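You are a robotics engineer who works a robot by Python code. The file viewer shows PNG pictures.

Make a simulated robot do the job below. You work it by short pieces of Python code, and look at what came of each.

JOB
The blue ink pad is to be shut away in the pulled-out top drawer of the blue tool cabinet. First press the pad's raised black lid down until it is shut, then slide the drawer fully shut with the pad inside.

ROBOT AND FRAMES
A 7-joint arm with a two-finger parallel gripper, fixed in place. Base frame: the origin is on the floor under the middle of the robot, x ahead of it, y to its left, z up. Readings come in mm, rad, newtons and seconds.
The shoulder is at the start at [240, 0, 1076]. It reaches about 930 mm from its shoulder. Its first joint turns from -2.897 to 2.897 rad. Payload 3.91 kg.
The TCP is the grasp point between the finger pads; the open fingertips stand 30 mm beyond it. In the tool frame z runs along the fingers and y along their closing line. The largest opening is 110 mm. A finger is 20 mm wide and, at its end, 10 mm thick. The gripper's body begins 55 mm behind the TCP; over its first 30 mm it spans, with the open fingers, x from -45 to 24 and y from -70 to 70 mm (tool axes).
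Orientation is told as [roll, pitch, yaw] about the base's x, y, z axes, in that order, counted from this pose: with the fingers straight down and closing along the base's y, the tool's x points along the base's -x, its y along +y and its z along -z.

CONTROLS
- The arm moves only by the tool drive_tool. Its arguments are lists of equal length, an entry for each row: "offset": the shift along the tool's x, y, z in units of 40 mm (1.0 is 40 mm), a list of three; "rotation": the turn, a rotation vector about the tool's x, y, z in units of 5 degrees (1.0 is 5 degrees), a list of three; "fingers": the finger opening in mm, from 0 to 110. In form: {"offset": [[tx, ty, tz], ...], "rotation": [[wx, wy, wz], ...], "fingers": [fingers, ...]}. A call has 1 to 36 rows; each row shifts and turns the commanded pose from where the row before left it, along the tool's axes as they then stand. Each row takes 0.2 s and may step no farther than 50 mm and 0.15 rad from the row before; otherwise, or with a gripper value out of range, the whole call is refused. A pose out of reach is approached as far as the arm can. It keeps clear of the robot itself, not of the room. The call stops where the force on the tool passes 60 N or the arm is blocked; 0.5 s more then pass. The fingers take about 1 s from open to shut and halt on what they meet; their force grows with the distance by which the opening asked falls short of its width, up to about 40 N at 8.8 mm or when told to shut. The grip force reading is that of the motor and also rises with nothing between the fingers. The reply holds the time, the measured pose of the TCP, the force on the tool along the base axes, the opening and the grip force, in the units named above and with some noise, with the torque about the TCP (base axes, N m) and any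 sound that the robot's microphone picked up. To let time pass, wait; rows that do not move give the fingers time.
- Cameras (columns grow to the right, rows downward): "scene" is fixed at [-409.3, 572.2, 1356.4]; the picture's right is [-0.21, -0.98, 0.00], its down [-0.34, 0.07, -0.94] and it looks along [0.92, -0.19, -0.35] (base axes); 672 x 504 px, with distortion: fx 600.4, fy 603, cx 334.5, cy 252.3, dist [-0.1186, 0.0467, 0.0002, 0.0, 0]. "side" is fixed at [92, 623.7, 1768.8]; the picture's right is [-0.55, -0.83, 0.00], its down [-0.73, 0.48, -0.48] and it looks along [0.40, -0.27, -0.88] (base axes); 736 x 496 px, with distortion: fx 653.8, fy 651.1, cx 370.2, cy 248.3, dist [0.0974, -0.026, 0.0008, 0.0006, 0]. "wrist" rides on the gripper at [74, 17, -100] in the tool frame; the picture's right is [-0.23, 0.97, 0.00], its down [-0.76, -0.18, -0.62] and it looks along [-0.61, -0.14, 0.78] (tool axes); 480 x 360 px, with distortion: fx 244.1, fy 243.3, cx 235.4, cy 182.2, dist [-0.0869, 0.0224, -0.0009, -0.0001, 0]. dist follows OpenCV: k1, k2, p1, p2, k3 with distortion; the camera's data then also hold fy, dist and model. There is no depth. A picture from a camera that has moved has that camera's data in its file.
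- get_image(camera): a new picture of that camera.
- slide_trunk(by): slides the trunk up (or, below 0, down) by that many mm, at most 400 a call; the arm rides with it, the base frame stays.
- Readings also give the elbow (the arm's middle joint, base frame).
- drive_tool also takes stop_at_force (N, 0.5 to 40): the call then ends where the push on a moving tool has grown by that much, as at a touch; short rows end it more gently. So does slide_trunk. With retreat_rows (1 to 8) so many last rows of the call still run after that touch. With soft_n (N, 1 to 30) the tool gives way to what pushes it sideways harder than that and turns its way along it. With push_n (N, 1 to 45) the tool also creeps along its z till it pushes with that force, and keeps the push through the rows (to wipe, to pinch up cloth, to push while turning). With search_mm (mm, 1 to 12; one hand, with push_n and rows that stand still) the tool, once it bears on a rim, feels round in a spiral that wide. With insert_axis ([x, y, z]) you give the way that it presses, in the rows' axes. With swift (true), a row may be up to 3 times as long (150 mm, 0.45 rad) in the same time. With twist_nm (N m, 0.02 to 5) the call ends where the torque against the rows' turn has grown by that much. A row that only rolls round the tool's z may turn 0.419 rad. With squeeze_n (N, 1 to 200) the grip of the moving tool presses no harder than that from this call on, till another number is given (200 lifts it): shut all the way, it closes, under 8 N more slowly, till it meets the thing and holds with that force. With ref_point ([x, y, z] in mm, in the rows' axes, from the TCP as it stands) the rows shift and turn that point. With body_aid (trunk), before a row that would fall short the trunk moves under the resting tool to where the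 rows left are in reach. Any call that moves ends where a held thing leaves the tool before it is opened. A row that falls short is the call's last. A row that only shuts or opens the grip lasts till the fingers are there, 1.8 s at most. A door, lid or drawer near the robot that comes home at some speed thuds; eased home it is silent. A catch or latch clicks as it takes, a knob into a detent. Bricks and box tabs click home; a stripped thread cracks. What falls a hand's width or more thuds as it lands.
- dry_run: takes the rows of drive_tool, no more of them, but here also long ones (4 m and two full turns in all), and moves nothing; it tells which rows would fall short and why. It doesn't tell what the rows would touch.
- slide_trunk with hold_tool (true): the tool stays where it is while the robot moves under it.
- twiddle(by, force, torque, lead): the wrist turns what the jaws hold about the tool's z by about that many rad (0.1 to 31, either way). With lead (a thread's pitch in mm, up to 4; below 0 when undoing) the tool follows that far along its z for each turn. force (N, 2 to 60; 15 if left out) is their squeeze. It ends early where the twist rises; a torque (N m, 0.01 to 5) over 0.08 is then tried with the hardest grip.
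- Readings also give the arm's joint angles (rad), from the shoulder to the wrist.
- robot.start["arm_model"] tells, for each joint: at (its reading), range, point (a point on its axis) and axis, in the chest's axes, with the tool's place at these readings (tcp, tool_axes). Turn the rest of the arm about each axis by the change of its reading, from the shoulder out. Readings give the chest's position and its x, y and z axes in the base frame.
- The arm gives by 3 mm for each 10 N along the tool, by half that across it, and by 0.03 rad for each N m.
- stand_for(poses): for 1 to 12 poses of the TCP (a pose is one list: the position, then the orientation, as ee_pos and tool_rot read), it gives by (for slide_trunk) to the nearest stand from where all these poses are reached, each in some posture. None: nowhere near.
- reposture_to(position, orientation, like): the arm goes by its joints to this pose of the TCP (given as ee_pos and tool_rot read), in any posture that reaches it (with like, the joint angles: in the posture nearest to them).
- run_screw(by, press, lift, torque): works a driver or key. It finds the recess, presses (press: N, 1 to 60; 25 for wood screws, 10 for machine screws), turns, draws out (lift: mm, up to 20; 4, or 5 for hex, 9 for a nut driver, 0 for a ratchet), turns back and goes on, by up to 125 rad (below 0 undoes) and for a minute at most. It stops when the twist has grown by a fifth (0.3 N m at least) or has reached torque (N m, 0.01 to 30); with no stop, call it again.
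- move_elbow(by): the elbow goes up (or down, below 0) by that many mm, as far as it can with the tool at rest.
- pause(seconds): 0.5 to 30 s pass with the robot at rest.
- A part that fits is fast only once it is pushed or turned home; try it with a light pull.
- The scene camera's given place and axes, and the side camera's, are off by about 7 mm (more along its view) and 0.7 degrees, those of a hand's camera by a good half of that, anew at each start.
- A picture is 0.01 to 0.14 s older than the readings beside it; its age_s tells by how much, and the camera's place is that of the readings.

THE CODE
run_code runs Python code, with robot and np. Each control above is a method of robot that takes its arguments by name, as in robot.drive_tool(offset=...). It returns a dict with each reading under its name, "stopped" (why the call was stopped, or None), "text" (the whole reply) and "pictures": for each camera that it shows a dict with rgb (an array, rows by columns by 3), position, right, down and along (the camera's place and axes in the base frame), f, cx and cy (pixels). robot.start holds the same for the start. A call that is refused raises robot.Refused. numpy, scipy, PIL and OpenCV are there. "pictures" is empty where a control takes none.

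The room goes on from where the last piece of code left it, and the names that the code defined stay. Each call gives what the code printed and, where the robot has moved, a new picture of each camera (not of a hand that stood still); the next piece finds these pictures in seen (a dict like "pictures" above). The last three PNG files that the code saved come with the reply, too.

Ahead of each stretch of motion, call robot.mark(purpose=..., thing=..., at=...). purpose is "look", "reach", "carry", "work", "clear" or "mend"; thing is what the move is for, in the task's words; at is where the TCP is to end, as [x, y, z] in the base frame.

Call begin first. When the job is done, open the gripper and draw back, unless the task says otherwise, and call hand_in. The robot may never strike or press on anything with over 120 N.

Request:
begin()

```text
The code runs in /workdir/runs/start0.
t: 0.0
ee_pos: [122.7, 388.5, 1191.8]
tool_rot: [0.0, 0.0, 0.0]
ft_force: [-0.4, -0.8, 0.3]
torque: [0.01, -0.01, 0.0]
opening: 110.0
grip_force: 0.0
joint angles: [-0.824, 2.063, -1.084, 1.745, -0.967, 1.902, -0.344]
elbow: [426.3, 245.4, 1260.3]
trunk travel left (down, up): [-591.0, 91.0]
chest position: [139.7, 1.1, 1076.3]
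chest axes: [[1.0, -0.0002, 0.0], [0.0002, 1.0, 0.0], [0.0, 0.0, 1.0]]
at 0 s; pictures: scene, wrist, side
```

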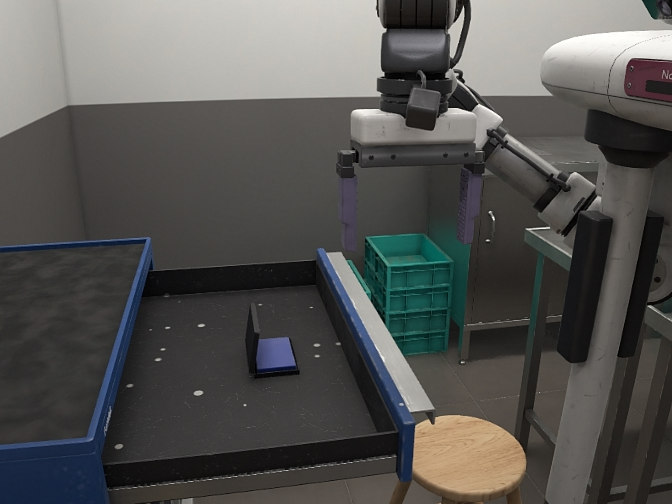

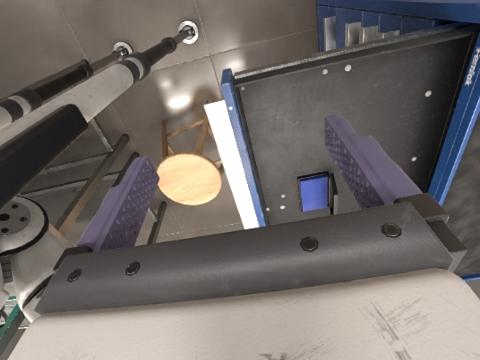

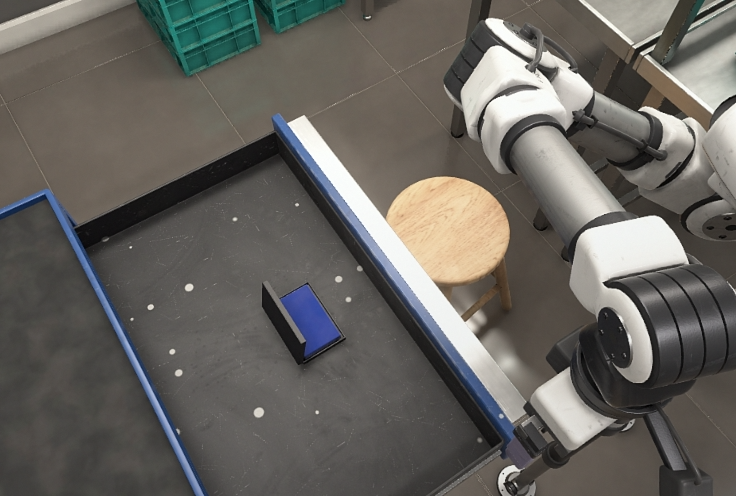

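```python
import cv2
from PIL import Image
S=robot.start
print({k:v for k,v in S.items() if k!='pictures'})
for k,p in S['pictures'].items():
    print(k,{a:b for a,b in p.items() if a!='rgb'})
    Image.fromarray(p['rgb']).save(f'start_{k}.png')
def crop(p,box,sc,name):
    im=Image.fromarray(p['rgb']).crop(box)
    im=im.resize((im.width*sc,im.height*sc),Image.BICUBIC)
    im.save(name)
crop(S['pictures']['scene'],(230,290,320,390),9,'c1.png')
crop(S['pictures']['side'],(250,270,360,375),9,'c2.png')
crop(S['pictures']['wrist'],(285,160,355,225),12,'c3.png')
```

```text
{'stopped': None, 'text': 't: 0.0\nee_pos: [122.7, 388.5, 1191.8]\ntool_rot: [0.0, 0.0, 0.0]\nft_force: [-0.4, -0.8, 0.3]\ntorque: [0.01, -0.01, 0.0]\nopening: 110.0\ngrip_force: 0.0\njoint angles: [-0.824, 2.063, -1.084, 1.745, -0.967, 1.902, -0.344]\nelbow: [426.3, 245.4, 1260.3]\ntrunk travel left (down, up): [-591.0, 91.0]\nchest position: [139.7, 1.1, 1076.3]\nchest axes: [[1.0, -0.0002, 0.0], [0.0002, 1.0, 0.0], [0.0, 0.0, 1.0]]', 't': 0.0, 'ee_pos': [122.7, 388.5, 1191.8], 'tool_rot': [0.0, 0.0, 0.0], 'ft_force': [-0.4, -0.8, 0.3], 'torque': [0.01, -0.01, 0.0], 'opening': 110.0, 'grip_force': 0.0, 'joint angles': [-0.824, 2.063, -1.084, 1.745, -0.967, 1.902, -0.344], 'elbow': [426.3, 245.4, 1260.3], 'trunk travel left (down, up)': [-591.0, 91.0], 'chest position': [139.7, 1.1, 1076.3], 'chest axes': [[1.0, -0.0002, 0.0], [0.0002, 1.0, 0.0], [0.0, 0.0, 1.0]], 'arm_model': {'at': [-0.82449, 2.06263, -1.08333, 1.74463, -0.96744, 1.90154, -0.34383], 'range': [[-2.86234, 2.86234], [-1.15192, 2.16421], [-2.56563, 2.56563], [0.03491, 2.56563], [-2.86234, 2.86234], [-2.00713, 2.00713], [-3.00197, 3.00197]], 'point': [[100.0, 0.0, 100.0], [100.0, 0.0, 0.0], [164.6, 69.9, 51.0], [287.2, 248.4, 184.6], [200.6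, 310.3, 240.9], [-17.4, 388.3, 320.5], [-17.4, 388.3, 250.5]], 'axis': [[0.0, 0.0, -1.0], [0.7343, -0.6789, 0.0], [0.5984, 0.6472, 0.4723], [0.0607, -0.6244, 0.7788], [-0.8904, 0.3188, 0.3249], [-0.337, -0.9415, 0.0001], [-0.0002, 0.0, -1.0]], 'slides': [False, False, False, False, False, False, False], 'tcp': [-17.4, 388.3, 115.5], 'tool_axes': [[-1.0, -0.0001, 0.0002], [-0.0001, 1.0, 0.0], [-0.0002, 0.0, -1.0]]}}
scene {'position': array([-409.3,  572.2, 1356.4]), 'right': array([-0.2054, -0.9787,  0.    ]), 'down': array([-0.3393,  0.0712, -0.938 ]), 'along': array([ 0.918 , -0.1926, -0.3467]), 'f': 600.4, 'cx': 334.5, 'cy': 252.3, 'fy': 603.0, 'dist': array([-0.1186,  0.0467,  0.0002,  0.    ,  0.    ]), 'model': 'radial', 'age_s': 0.081}
wrist {'position': array([  48.7,  404.2, 1291.4]), 'right': array([ 2.283e-01,  9.736e-01, -1.000e-04]), 'down': array([ 0.7622, -0.1788,  0.6222]), 'along': array([ 0.6057, -0.1421, -0.7829]), 'f': 244.1, 'cx': 235.4, 'cy': 182.2, 'fy': 243.3, 'dist': array([-0.0869,  0.0224, -0.0009, -0.0001,  0.    ]), 'model': 'radial', 'age_s': 0.097}
side {'position': array([  92. ,  623.7, 1768.8]), 'right': array([-0.5523, -0.8336,  0.    ]), 'down': array([-0.7312,  0.4845, -0.4802]), 'along': array([ 0.4003, -0.2652, -0.8771]), 'f': 653.8, 'cx': 370.2, 'cy': 248.3, 'fy': 651.1, 'dist': array([ 0.0974, -0.026 ,  0.0008,  0.0006,  0.    ]), 'model': 'radial', 'age_s': 0.091}
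at 0 s; pictures: c1.png, c2.png, c3.png
```

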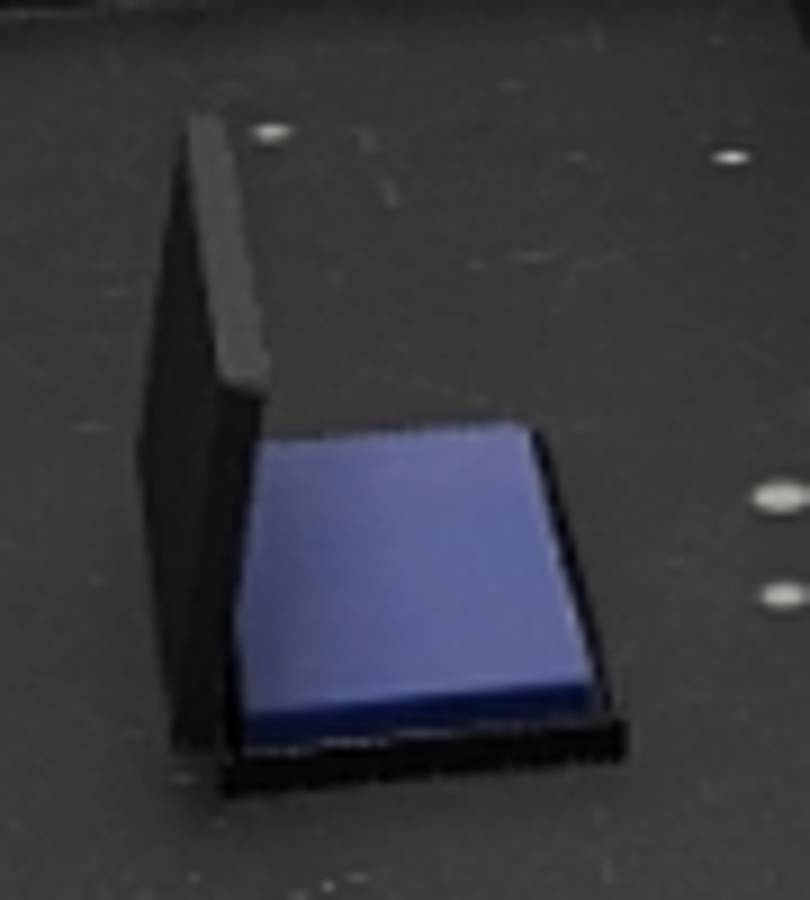

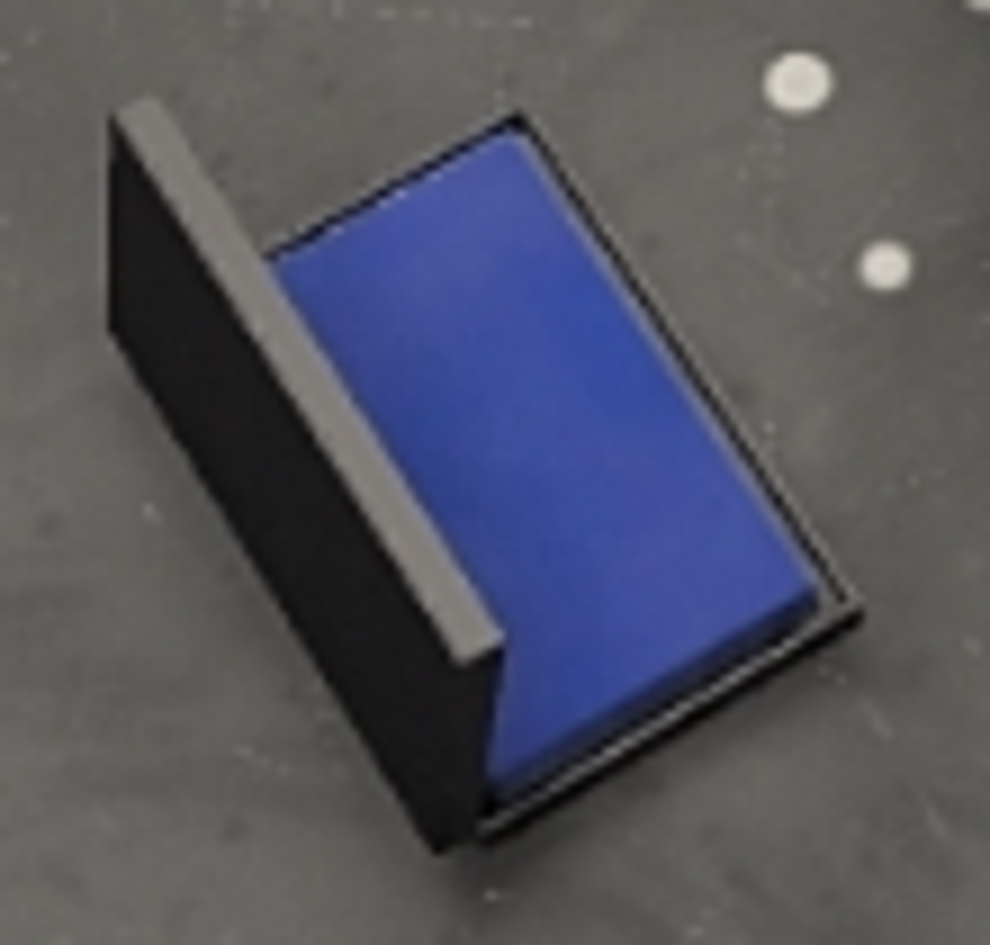

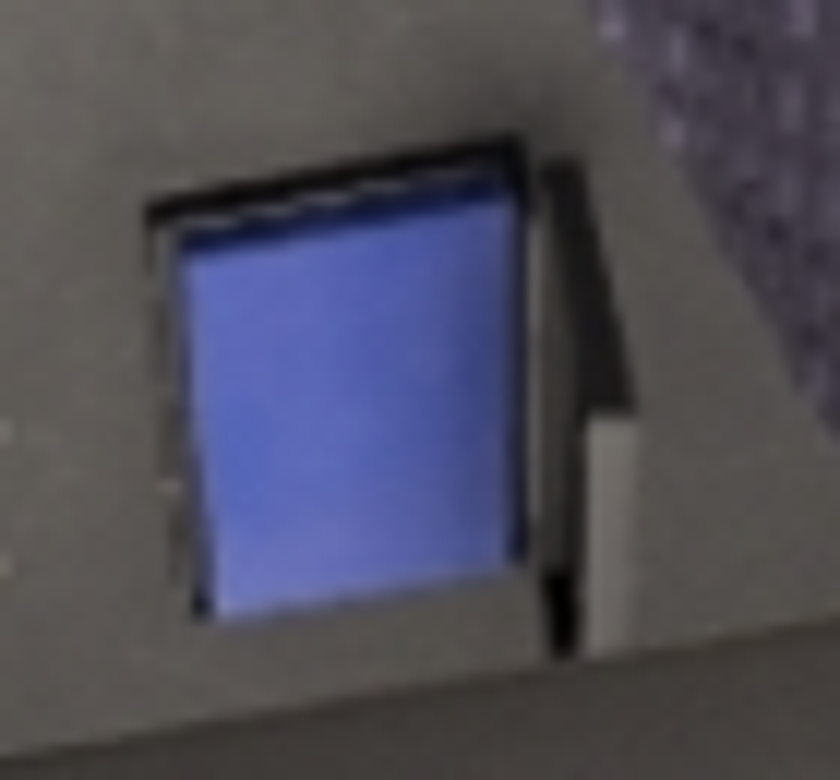

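```python
P0=S['pictures']
def KK(p): return np.array([[p['f'],0,p['cx']],[0,p.get('fy',p['f']),p['cy']],[0,0,1.]])
def RR(p): return np.stack([p['right'],p['down'],p['along']],1)
def ray(p,uv):
    n=cv2.undistortPointsIter(np.array([[uv]],float),KK(p),np.array(p['dist'],float),None,None,(3,50,1e-9))[0,0]
    d=RR(p)@np.array([n[0],n[1],1]); return np.array(p['position'],float),d/np.linalg.norm(d)
def proj(p,X):
    X=np.atleast_2d(np.array(X,float)); c=(X-p['position'])@RR(p)
    return cv2.projectPoints(c,np.zeros(3),np.zeros(3),KK(p),np.array(p['dist'],float))[0][:,0]
def tri(obs):
    A=np.zeros((3,3));b=np.zeros(3)
    for p,uv in obs:
        o,d=ray(p,uv);M=np.eye(3)-np.outer(d,d);A+=M;b+=M@o
    X=np.linalg.solve(A,b)
    return X,[np.round(proj(p,X)[0]-uv,1) for p,uv in obs]
def onz(p,uv,z):
    o,d=ray(p,uv);return o+d*(z-o[2])/d[2]
def sc(u,v): return (230+u/9-.5,290+v/9-.5)
def si(u,v): return (250+u/9-.5,270+v/9-.5)
def wr(u,v): return (285+u/12-.5,160+v/12-.5)
pts={
'lid top near outer':dict(scene=sc(220,381),side=si(458,664),wrist=wr(638,417)),
'lid top near inner':dict(scene=sc(267,379),side=si(503,640),wrist=wr(587,418)),
'lid top far outer':dict(scene=sc(188,118),side=si(113,110)),
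'lid top far inner':dict(scene=sc(222,116),side=si(152,92)),
'blue near front':dict(scene=sc(592,680),side=si(818,580),wrist=wr(184,258)),
'blue far front':dict(scene=sc(528,424),side=si(517,130),wrist=wr(217,620)),
'blue near back':dict(scene=sc(245,714),wrist=wr(512,197)),
'base near front top':dict(scene=sc(627,718),side=si(865,605)),
'base near front bot':dict(scene=sc(627,760),wrist=wr(146,207)),
'base near back bot':dict(scene=sc(220,800),side=si(482,848),wrist=wr(524,133)),
'lid near bot outer':dict(scene=sc(173,752),side=si(437,856),wrist=wr(582,158)),
}
for k,o in pts.items():
    X,e=tri([(P0[c],uv) for c,uv in o.items()]);print(k,X.round(1),e)
crop(P0['scene'],(90,220,450,504),3,'c1.png')
crop(P0['side'],(30,100,560,496),2,'c2.png')
crop(P0['wrist'],(190,0,480,250),4,'c3.png')
```

```text
lid top near outer [403.2 528.6 932. ] [array([-1.9, -0.1]), array([ 1.1, -0.2]), array([-0.7,  0.1])]
lid top near inner [402.9 520.8 931.3] [array([-1.8,  0.2]), array([ 1.3, -0.2]), array([-0.5,  0.3])]
lid top far outer [515.5 525.2 928. ] [array([-1.5,  0.3]), array([ 1.5, -0.9])]
lid top far inner [514.8 518.8 928.1] [array([-1.4,  0.3]), array([ 1.4, -0.9])]
blue near front [408.4 466.  864.5] [array([-1.4, -0.3]), array([0.3, 0.2]), array([-0.9,  0. ])]
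blue far front [505.5 465.2 864.6] [array([-2. , -0.7]), array([0.3, 0.3]), array([-1.3, -0.2])]
blue near back [403.7 526.2 868.1] [array([-0.9, -0.6]), array([-0.7, -0.4])]
base near front top [403.2 459.8 858.3] [array([-0.8,  0.2]), array([ 0.7, -0.5])]
base near front bot [403.3 461.2 851.7] [array([-1.6, -0.8]), array([-1.1, -0.5])]
base near back bot [404.1 532.8 851.1] [array([-1.9, -0.4]), array([0.7, 0.1]), array([-0.9,  0. ])]
lid near bot outer [403.3 540.3 862.1] [array([-1.8, -0.4]), array([ 0.8, -0.1]), array([-0.9, -0.1])]
at 0 s; pictures: c1.png, c2.png, c3.png
```

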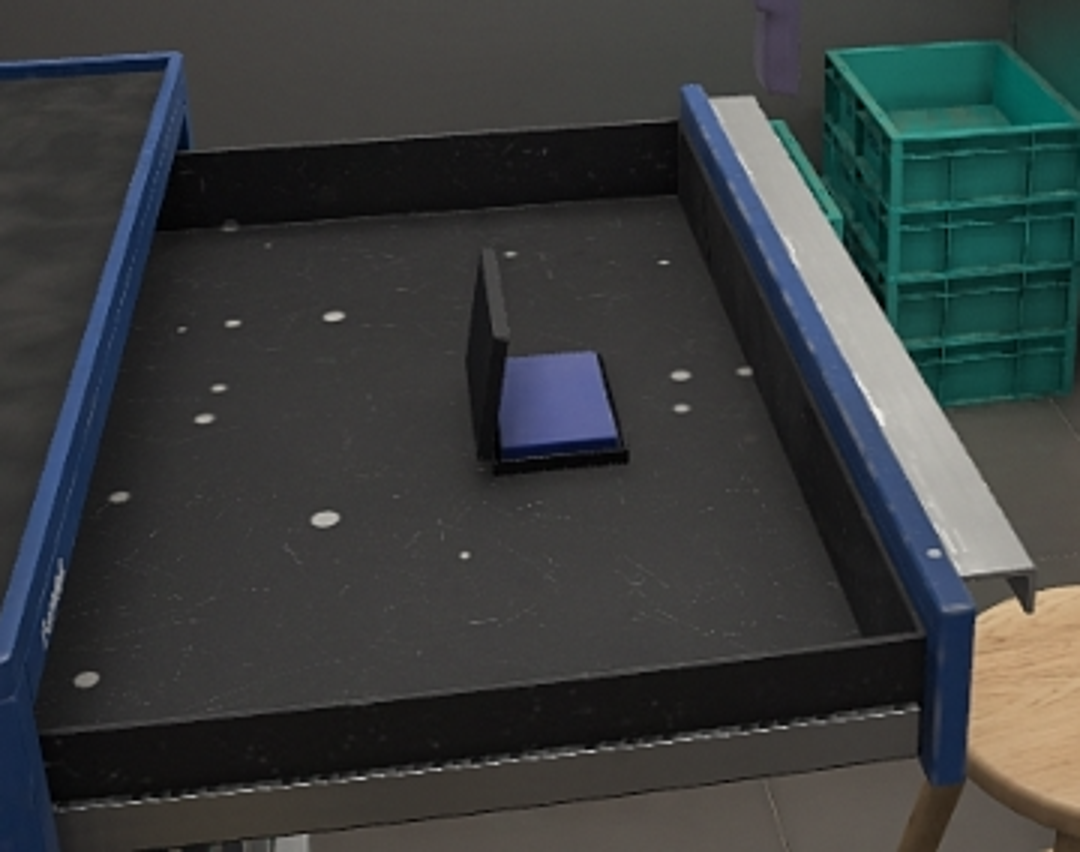

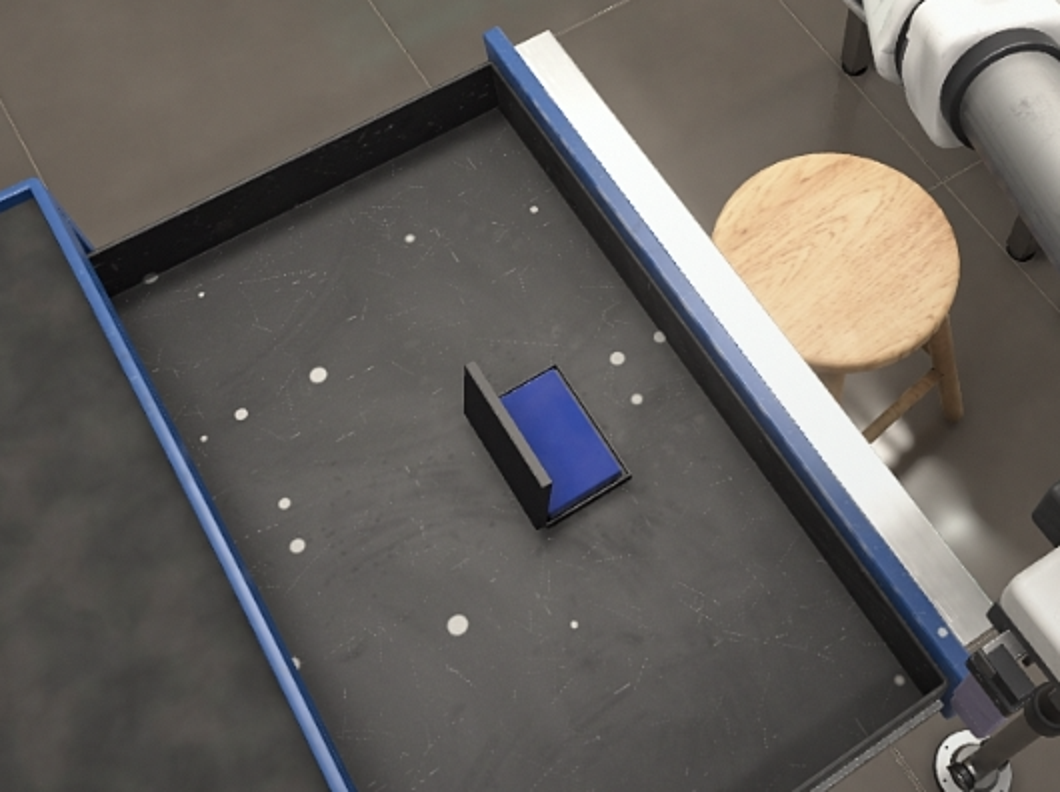

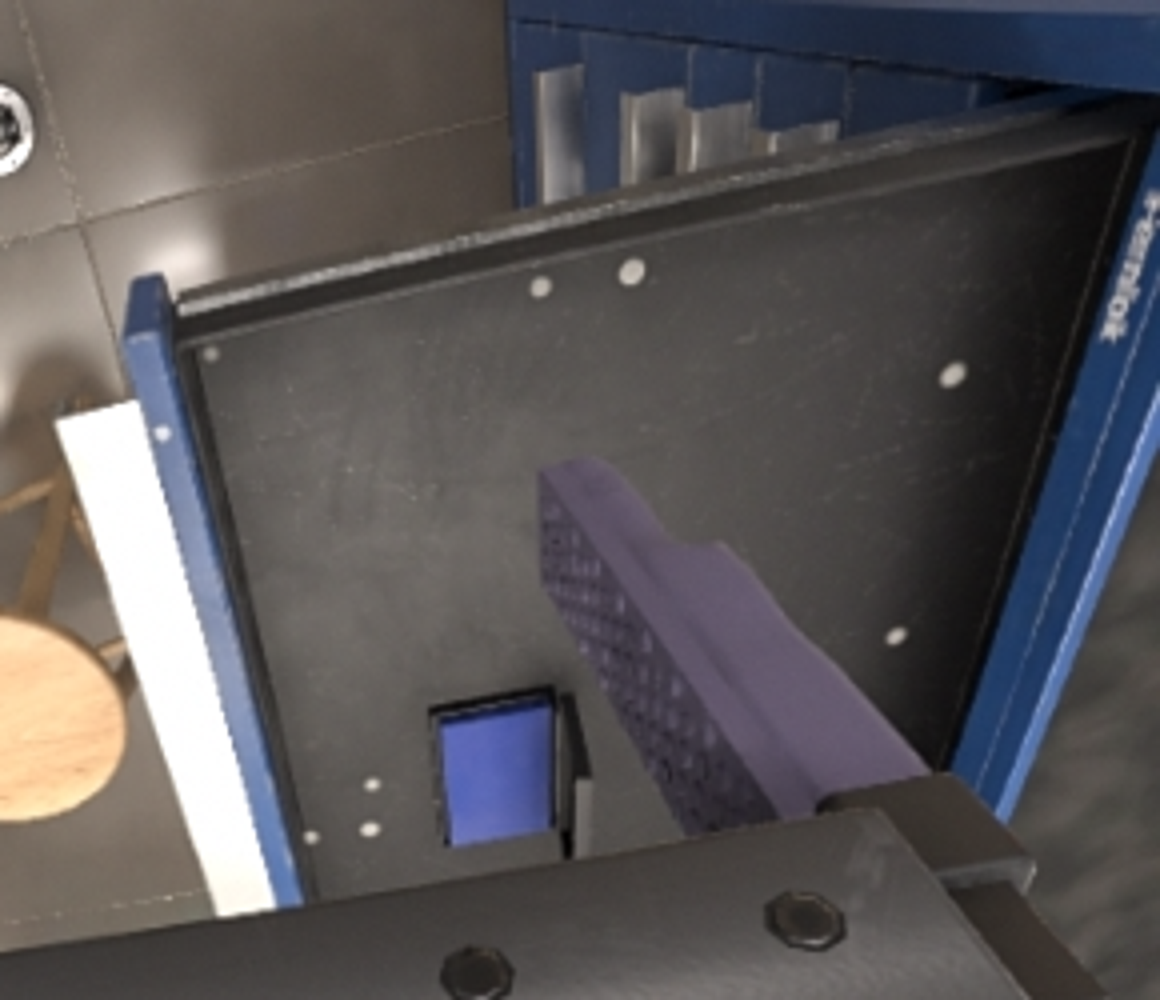

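```python
from scipy.optimize import least_squares
from scipy.spatial.transform import Rotation as Rot
def sc2(u,v): return (90+u/3-.5,220+v/3-.5)
def si2(u,v): return (30+u/2-.5,100+v/2-.5)
def wr2(u,v): return (190+u/4-.5,v/4-.5)
def cen(p,uv,r=6):
    g=p['rgb'].astype(float).mean(2);u,v=int(round(uv[0])),int(round(uv[1]))
    w=g[v-r:v+r+1,u-r:u+r+1];b=np.median(w);w=np.clip(w-b-0.3*(w.max()-b),0,None)
    yy,xx=np.mgrid[-r:r+1,-r:r+1];return (u+(w*xx).sum()/w.sum(),v+(w*yy).sum()/w.sum())
dots={
'd1':dict(scene=sc2(681,375),side=si2(617,358),wrist=wr2(370,829)),
'd2':dict(scene=sc2(682,408),side=si2(637,399),wrist=wr2(372,784)),
'd3':dict(scene=sc2(744,371),side=si2(659,337),wrist=wr2(311,837)),
'd4':dict(scene=sc2(663,262),side=si2(534,209)),
'd5':dict(scene=sc2(510,254),side=si2(409,238)),
'd6':dict(scene=sc2(334,316),side=si2(318,375)),
'd7':dict(scene=sc2(233,323),side=si2(241,414)),
'd8':dict(scene=sc2(219,388),side=si2(284,503)),
'd9':dict(scene=sc2(204,418),side=si2(297,546)),
'd10':dict(scene=sc2(325,519),side=si2(457,625)),
'd11':dict(scene=sc2(464,555),side=si2(574,624)),
'd12':dict(scene=sc2(119,496),wrist=wr2(896,636)),
'd13':dict(scene=sc2(86,680),wrist=wr2(952,374)),
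'd14':dict(side=si2(899,680),wrist=wr2(211,354)),
}
dots={k:{c:cen(P0[c],uv) for c,uv in o.items()} for k,o in dots.items()}
other={
'front dot':dict(scene=sc2(934,553),side=si2(942,632),wrist=wr2(163,433)),
'handle far outer':dict(scene=sc2(755,96),side=si2(549,31)),
'handle far inner':dict(scene=sc2(710,99),side=si2(515,46)),
'handle near outer':dict(scene=sc2(1034,567),wrist=wr2(56,420)),
'handle near inner':dict(scene=sc2(960,575),side=si2(964,645),wrist=wr2(136,402)),
'front far top inner':dict(scene=sc2(682,87),side=si2(484,33)),
'front far top outer':dict(scene=sc2(701,85),side=si2(498,26)),
'cab far corner':dict(scene=sc2(181,53),side=si2(38,178)),
'side wall far at front':dict(scene=sc2(680,120),side=si2(490,62)),
}
allp={**dots,**other,**pts}
names=list(allp);cams=['scene','side','wrist']
X0=np.array([tri([(P0[c],uv) for c,uv in allp[k].items()])[0] for k in names])
def adj(p,d):
    q=dict(p);R=Rot.from_rotvec(d[3:]).as_matrix()@RR(p)
    q['position']=np.array(p['position'])+d[:3];q['right'],q['down'],q['along']=R.T;return q
sig={'scene':(5,0.008),'side':(5,0.008),'wrist':(2.8,0.005)}
def res(v):
    C={c:adj(P0[c],v[6*i:6*i+6]) for i,c in enumerate(cams)};X=v[19:].reshape(-1,3);r=[]
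    for i,c in enumerate(cams): r+=list(v[6*i:6*i+3]/sig[c][0])+list(v[6*i+3:6*i+6]/sig[c][1])
    for k,x in zip(names,X):
        for c,uv in allp[k].items(): r+=list((proj(C[c],x)[0]-uv)/(0.25 if k in dots else 0.6))
        if k in dots: r.append((x[2]-v[18])/0.3)
    return np.array(r)
sol=least_squares(res,np.r_[np.zeros(18),850,X0.ravel()],x_scale='jac',loss='soft_l1')
v=sol.x;print(sol.cost,v[:18].reshape(3,6).round(4),v[18])
C0={c:adj(P0[c],v[6*i:6*i+6]) for i,c in enumerate(cams)};dcam={c:v[6*i:6*i+6] for i,c in enumerate(cams)}
for k,x in zip(names,v[19:].reshape(-1,3)): print(k,x.round(1),[np.round(proj(C0[c],x)[0]-uv,1) for c,uv in allp[k].items()])
im=Image.fromarray(P0['scene']['rgb']).crop((320,90,500,270)).resize((1080,1080),Image.BICUBIC)
a=np.array(im)
for sy in(-1,1):
  for dy in(55,65):
    for dx in(-10,10):
      u=proj(C0['scene'],np.array(S['ee_pos'])+[dx,sy*dy,-30])[0]
      cv2.circle(a,(int((u[0]+.5-320)*6),int((u[1]+.5-90)*6)),3,(255,0,0),-1)
Image.fromarray(a).save('c1.png')
```

```text
24.110103298620743 [[-5.4602e+00 -1.8155e+00 -3.6820e-01 -4.5000e-03 -7.0000e-03  8.4000e-03]
 [ 2.4028e+00 -2.6341e+00 -2.3458e+00 -2.0000e-04 -2.2000e-03  4.1000e-03]
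 [ 4.8420e-01  1.4193e+00  8.1330e-01  1.2000e-03 -3.1000e-03 -1.0600e-02]] 852.4644920735394
d1 [497.2 417.5 852.5] [array([0., 0.]), array([-0.1,  0.1]), array([-0. ,  0.1])]
d2 [459.4 423.5 852.5] [array([0.1, 0.1]), array([-0.1,  0.1]), array([-0.1,  0.2])]
d3 [495.1 380.  852.4] [array([ 0.1, -0.1]), array([ 0.1, -0.1]), array([ 2.5, -1.8])]
d4 [651.9 401.9 852.4] [array([ 0. , -0.1]), array([0. , 0.1])]
d5 [682.9 500.5 852.5] [array([-0. ,  0.1]), array([-0., -0.])]
d6 [611.3 616.1 852.4] [array([ 0. , -0.1]), array([0., 0.])]
d7 [613.  678.  852.4] [array([-0., -0.]), array([0., 0.])]
d8 [530.4 681.1 852.5] [array([-0.,  0.]), array([ 0., -0.])]
d9 [496.  687.  852.4] [array([ 0.1, -0.1]), array([-0. ,  0.1])]
d10 [382.5 619.2 852.4] [array([ 0., -0.]), array([0., 0.])]
d11 [337.8 551.7 852.5] [array([0. , 0.1]), array([-0., -0.])]
d12 [421.  724.9 852.5] [array([-0.1,  0.1]), array([-0.1,  0.1])]
d13 [270.  722.6 852.4] [array([-0., -0.]), array([-0., -0.])]
d14 [184.5 385.8 852.5] [array([-0. , -0.1]), array([-0. , -0.1])]
front dot [185.7 364.7 930.8] [array([-0.1,  0. ]), array([ 0.1, -0.1]), array([ 0.1, -0. ])]
handle far outer [749.7 321.4 928. ] [array([-0.4,  0.1]), array([ 0.2, -0.1])]
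handle far inner [751.8 352.6 927.3] [array([-0.1,  0. ]), array([ 0.1, -0.1])]
handle near outer [171.8 325.8 927.8] [array([ 0., -0.]), array([0., 0.])]
handle near inner [172.2 357.6 928.2] [array([ 0., -0.]), array([-0. , -0.1]), array([ 0.1, -0.1])]
front far top inner [776.1 367.9 928.9] [array([ 0.1, -0. ]), array([-0.1,  0. ])]
front far top outer [775.8 354.6 929.5] [array([-0.1,  0. ]), array([ 0.1, -0. ])]
cab far corner [797.3 712.9 969.3] [array([ 0.1, -0. ]), array([-0.1,  0.1])]
side wall far at front [762.8 372.4 909. ] [array([-0.2,  0.1]), array([ 0.1, -0.1])]
lid top near outer [407.1 528.7 933.7] [array([0. , 0.2]), array([ 0.1, -0.1]), array([0.2, 0.2])]
lid top near inner [406.8 520.9 933.1] [array([-0. ,  0.4]), array([ 0.3, -0.1]), array([0.5, 0.5])]
lid top far outer [516.8 527.1 933. ] [array([-0.3,  0. ]), array([ 0.2, -0.1])]
lid top far inner [516.1 520.6 933.2] [array([-0.2,  0. ]), array([ 0.1, -0.1])]
blue near front [412.5 465.8 866.3] [array([0.2, 0.1]), array([-0.1,  0.3]), array([-0.1,  0.4])]
blue far front [509.4 465.  866.8] [array([-0. , -0.1]), array([-0.1,  0.1]), array([-0.2, -0. ])]
blue near back [411.4 527.1 866.8] [array([0.1, 0.1]), array([0.1, 0.1])]
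base near front top [406.5 460.6 861.7] [array([ 0.1, -0. ]), array([-0.1,  0. ])]
base near front bot [408.3 461.1 852.3] [array([-0.2, -0.1]), array([-0.4, -0.1])]
base near back bot [408.5 532.6 852.1] [array([-0.1, -0.1]), array([-0.1,  0.1]), array([-0.3,  0. ])]
lid near bot outer [407.6 540.2 863.2] [array([-0. , -0.1]), array([-0.1,  0.1]), array([-0.2, -0.1])]
at 0 s; pictures: c1.png
```

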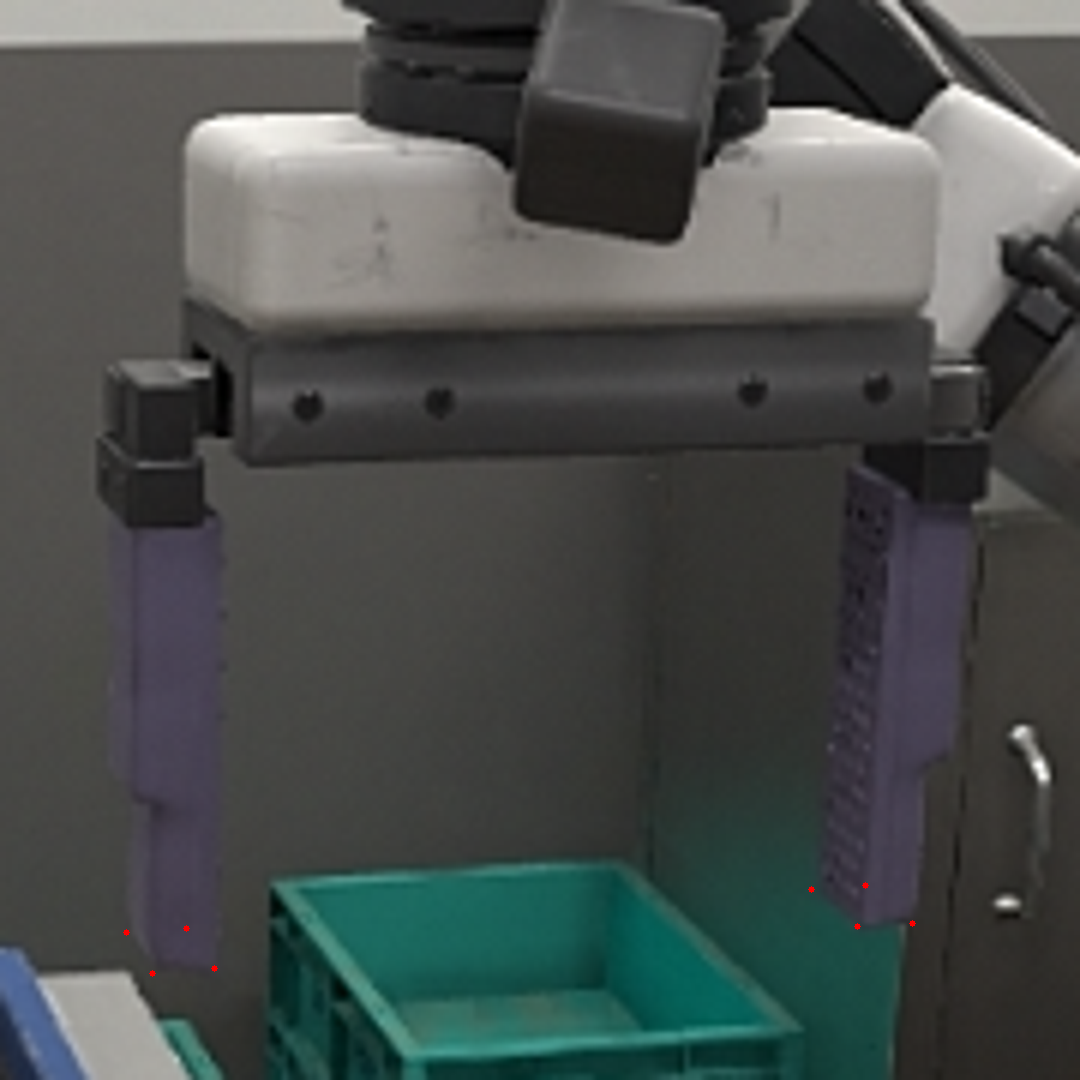

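```python
R0=np.diag([-1.,1,-1])
def Rof(rpy): return Rot.from_euler('xyz',rpy).as_matrix()@R0
def rows(p0,Ra,poses,f):
    off=[];rot=[];p=np.array(p0,float);R=Ra
    for q,Q in poses:
        off.append((R.T@(np.array(q)-p)/40).tolist());rot.append((Rot.from_matrix(R.T@Q).as_rotvec()/np.radians(5)).tolist());p=np.array(q,float);R=Q
    return dict(offset=off,rotation=rot,fingers=list(f) if hasattr(f,'__len__') else [f]*len(off))
def bez(ctrl,n,ra=(0,0,0),rb=(0,0,0)):
    c=np.array(ctrl,float);t=np.linspace(0,1,400)[:,None];pts_=[np.tile(x,(400,1)) for x in c]
    while len(pts_)>1: pts_=[(1-t)*a+t*b for a,b in zip(pts_[:-1],pts_[1:])]
    P=pts_[0];s=np.r_[0,np.cumsum(np.linalg.norm(np.diff(P,axis=0),axis=1))]
    u=np.arange(1,n+1)/n;u=3*u**2-2*u**3
    return [(np.array([np.interp(w*s[-1],s,P[:,i]) for i in range(3)]),Rof((1-w)*np.array(ra)+w*np.array(rb))) for w in u]
H=np.array([532.3,862.]);T=7.5;rr=58
def arc(th):
    th=np.radians(th);c=H+rr*np.array([-np.cos(th),np.sin(th)])+T*np.array([np.sin(th),np.cos(th)])
    return np.array([462,c[0]+10,c[1]+30])
print([arc(t).round(1) for t in(80,60,40,20,10,0)])
path1=bez([S['ee_pos'],(290,510,1170),(462,572,1070),(462,556,951)],17)
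print(robot.dry_run(**rows(S['ee_pos'],R0,path1+[(arc(t),R0) for t in(80,60,40,20,0)],0))['text'])
for roll in(0,0.35,0.52):
    Q=Rof((roll,0,0))
    ps=[path1[8],path1[-1],(arc(0),R0),((462,470,1000),R0),((462,290,1000),Q),((462,280,940),Q),((464,500,940),Q),((465,680-40*roll,940),Q)]
    print(roll,Q[:,2],robot.dry_run(**rows(S['ee_pos'],R0,ps,0))['text'])
# handle lip & cabinet
def onx(p,uv,x):
    o,d=ray(p,uv);return o+d*(x-o[0])/d[0]
print('lip bottom',onx(C0['scene'],sc2(1033,611),171.8))
print('front near top',onz(C0['scene'],sc2(974,610),930),onz(C0['scene'],sc2(940,614),930))
print('cab near corner',onz(C0['scene'],(102,441),969.3))
crop(P0['scene'],(370,380,460,490),9,'c1.png')
crop(P0['scene'],(110,225,180,305),10,'c2.png')
crop(P0['side'],(20,175,110,265),10,'c3.png')
```

```text
[array([462. , 539.6, 950.4]), array([462. , 519.8, 946. ]), array([462. , 502.7, 935. ]), array([462. , 490.4, 918.9]), array([462. , 486.5, 909.5]), array([462. , 484.3, 899.5])]
every row is in reach
0 [ 0.  0. -1.] every row is in reach
0.35 [ 0.          0.34289781 -0.93937271] every row is in reach
0.52 [ 0.          0.49688014 -0.86781918] every row is in reach
lip bottom [171.8        324.76191709 905.91475791]
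front near top [145.89879405 360.47271115 930.        ] [146.15099382 374.37542429 930.        ]
cab near corner [122.21259582 705.49357866 969.3       ]
at 0 s; pictures: scene, wrist, side, c1.png, c2.png, c3.png
```

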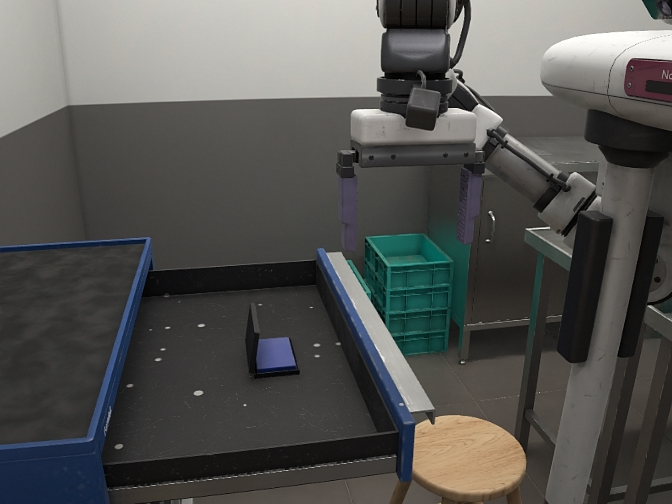

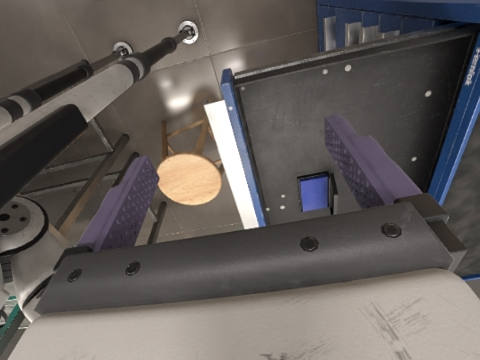

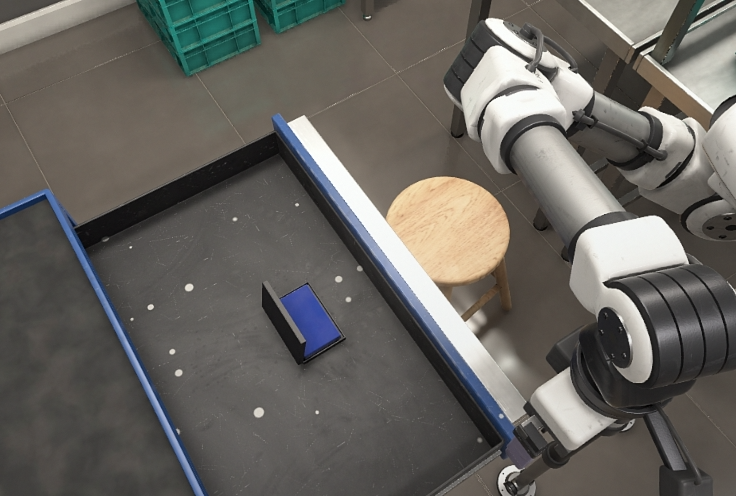

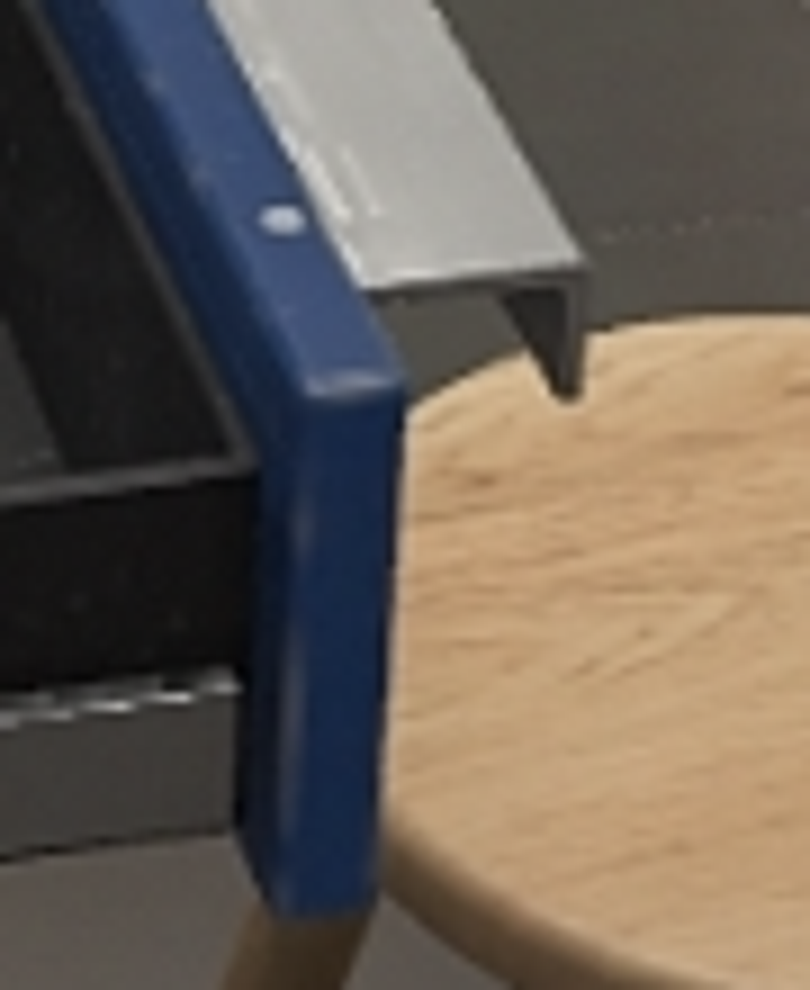

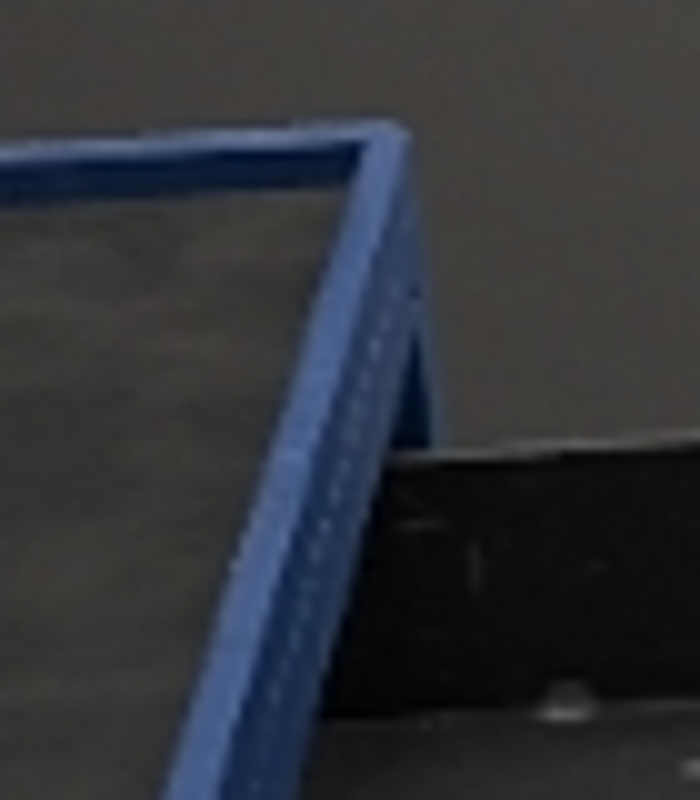

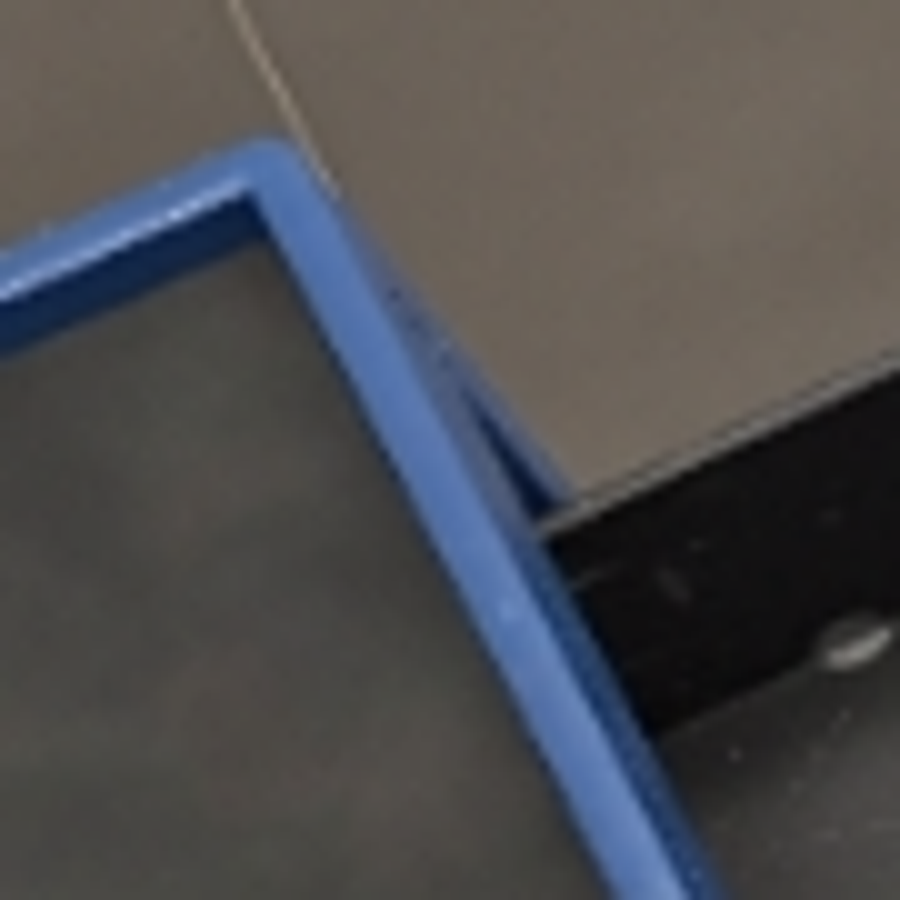

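```python
robot.mark(purpose='reach',thing="the ink pad's raised black lid",at=[462,556,951])
f=np.clip(np.linspace(100,-60,17),0,110).tolist()
r=robot.drive_tool(**rows(S['ee_pos'],R0,path1,f));print(r['text'])
```

```text
t: 3.9
ee_pos: [462.5, 557.2, 949.9]
tool_rot: [-0.004, 0.002, 0.003]
ft_force: [-0.2, -0.7, 0.8]
torque: [-0.03, -0.02, 0.0]
opening: 0.0
grip_force: 27.6
joint angles: [-0.506, 1.702, -1.522, 1.356, -1.45, 1.649, -1.274]
elbow: [531.3, 202.4, 1126.1]
joints allow a turn about the tool's z of: [4.363, -1.745]
trunk travel left (down, up): [-591.0, 91.0]
chest position: [139.6, 1.1, 1076.4]
chest axes: [[1.0, 0.0, 0.0001], [0.0, 1.0, 0.0], [-0.0001, 0.0, 1.0]]
at 4 s; pictures: scene, wrist, side
```

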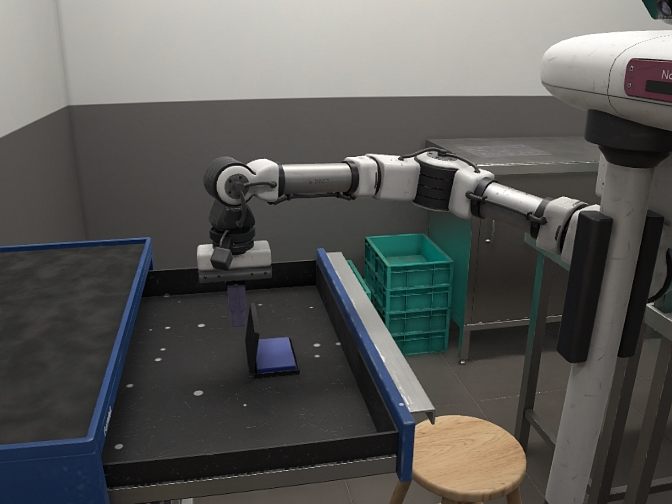

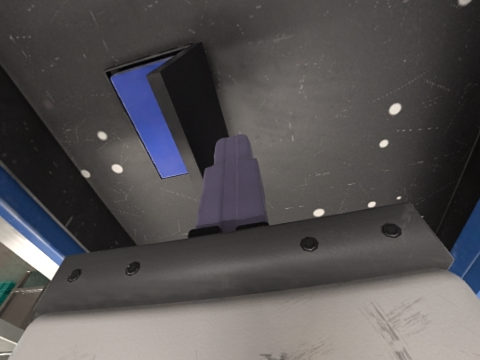

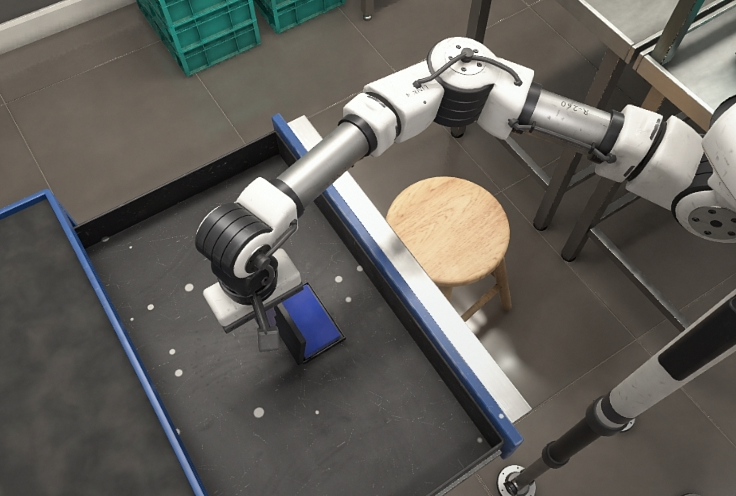

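```python
W=adj(seen['wrist'],dcam['wrist'])
XX=dict(zip(names,v[19:].reshape(-1,3)))
def over(p,box,s,P,name,gain=1.0):
    a=np.array(Image.fromarray(p['rgb']).crop(box).resize(((box[2]-box[0])*s,(box[3]-box[1])*s),Image.BICUBIC))
    a=np.clip(a*gain,0,255).astype(np.uint8)
    if len(P):
      for u in proj(p,P): cv2.circle(a,(int((u[0]+.5-box[0])*s),int((u[1]+.5-box[1])*s)),3,(255,0,0),-1)
    Image.fromarray(a).save(name)
tip=[np.array(r['ee_pos'])+[a,b,-30] for a in(-10,10) for b in(-10,10)]
over(W,(60,20,300,220),5,list(XX.values())+tip,'c1.png',1.6)
over(adj(seen['scene'],dcam['scene']),(210,270,330,390),8,list(XX.values())+tip,'c2.png',1.6)
W1=W
```

```text
Traceback (most recent call last):
  File "code6", line 11, in <module>
    over(W,(60,20,300,220),5,list(XX.values())+tip,'c1.png',1.6)
    ~~~~^^^^^^^^^^^^^^^^^^^^^^^^^^^^^^^^^^^^^^^^^^^^^^^^^^^^^^^^
  File "code6", line 8, in over
    for u in proj(p,P): cv2.circle(a,(int((u[0]+.5-box[0])*s),int((u[1]+.5-box[1])*s)),3,(255,0,0),-1)
                        ~~~~~~~~~~^^^^^^^^^^^^^^^^^^^^^^^^^^^^^^^^^^^^^^^^^^^^^^^^^^^^^^^^^^^^^^^^^^^^
cv2.error: OpenCV(4.12.0) :-1: error: (-5:Bad argument) in function 'circle'
> Overload resolution failed:
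>  - Can't parse 'center'. Sequence item with index 0 has a wrong type
>  - Can't parse 'center'. Sequence item with index 0 has a wrong type
at 4 s; pictures: none, as the robot has not moved
```

```python
PP=[XX[k] for k in list(pts)+['d1','d2','d3','d6','d8','d9']]+tip
over(W,(60,20,300,220),5,PP,'c1.png',1.6)
over(adj(seen['scene'],dcam['scene']),(210,270,330,390),8,PP,'c2.png',1.6)
W1=W
```

```text
at 4 s; pictures: c1.png, c2.png
```

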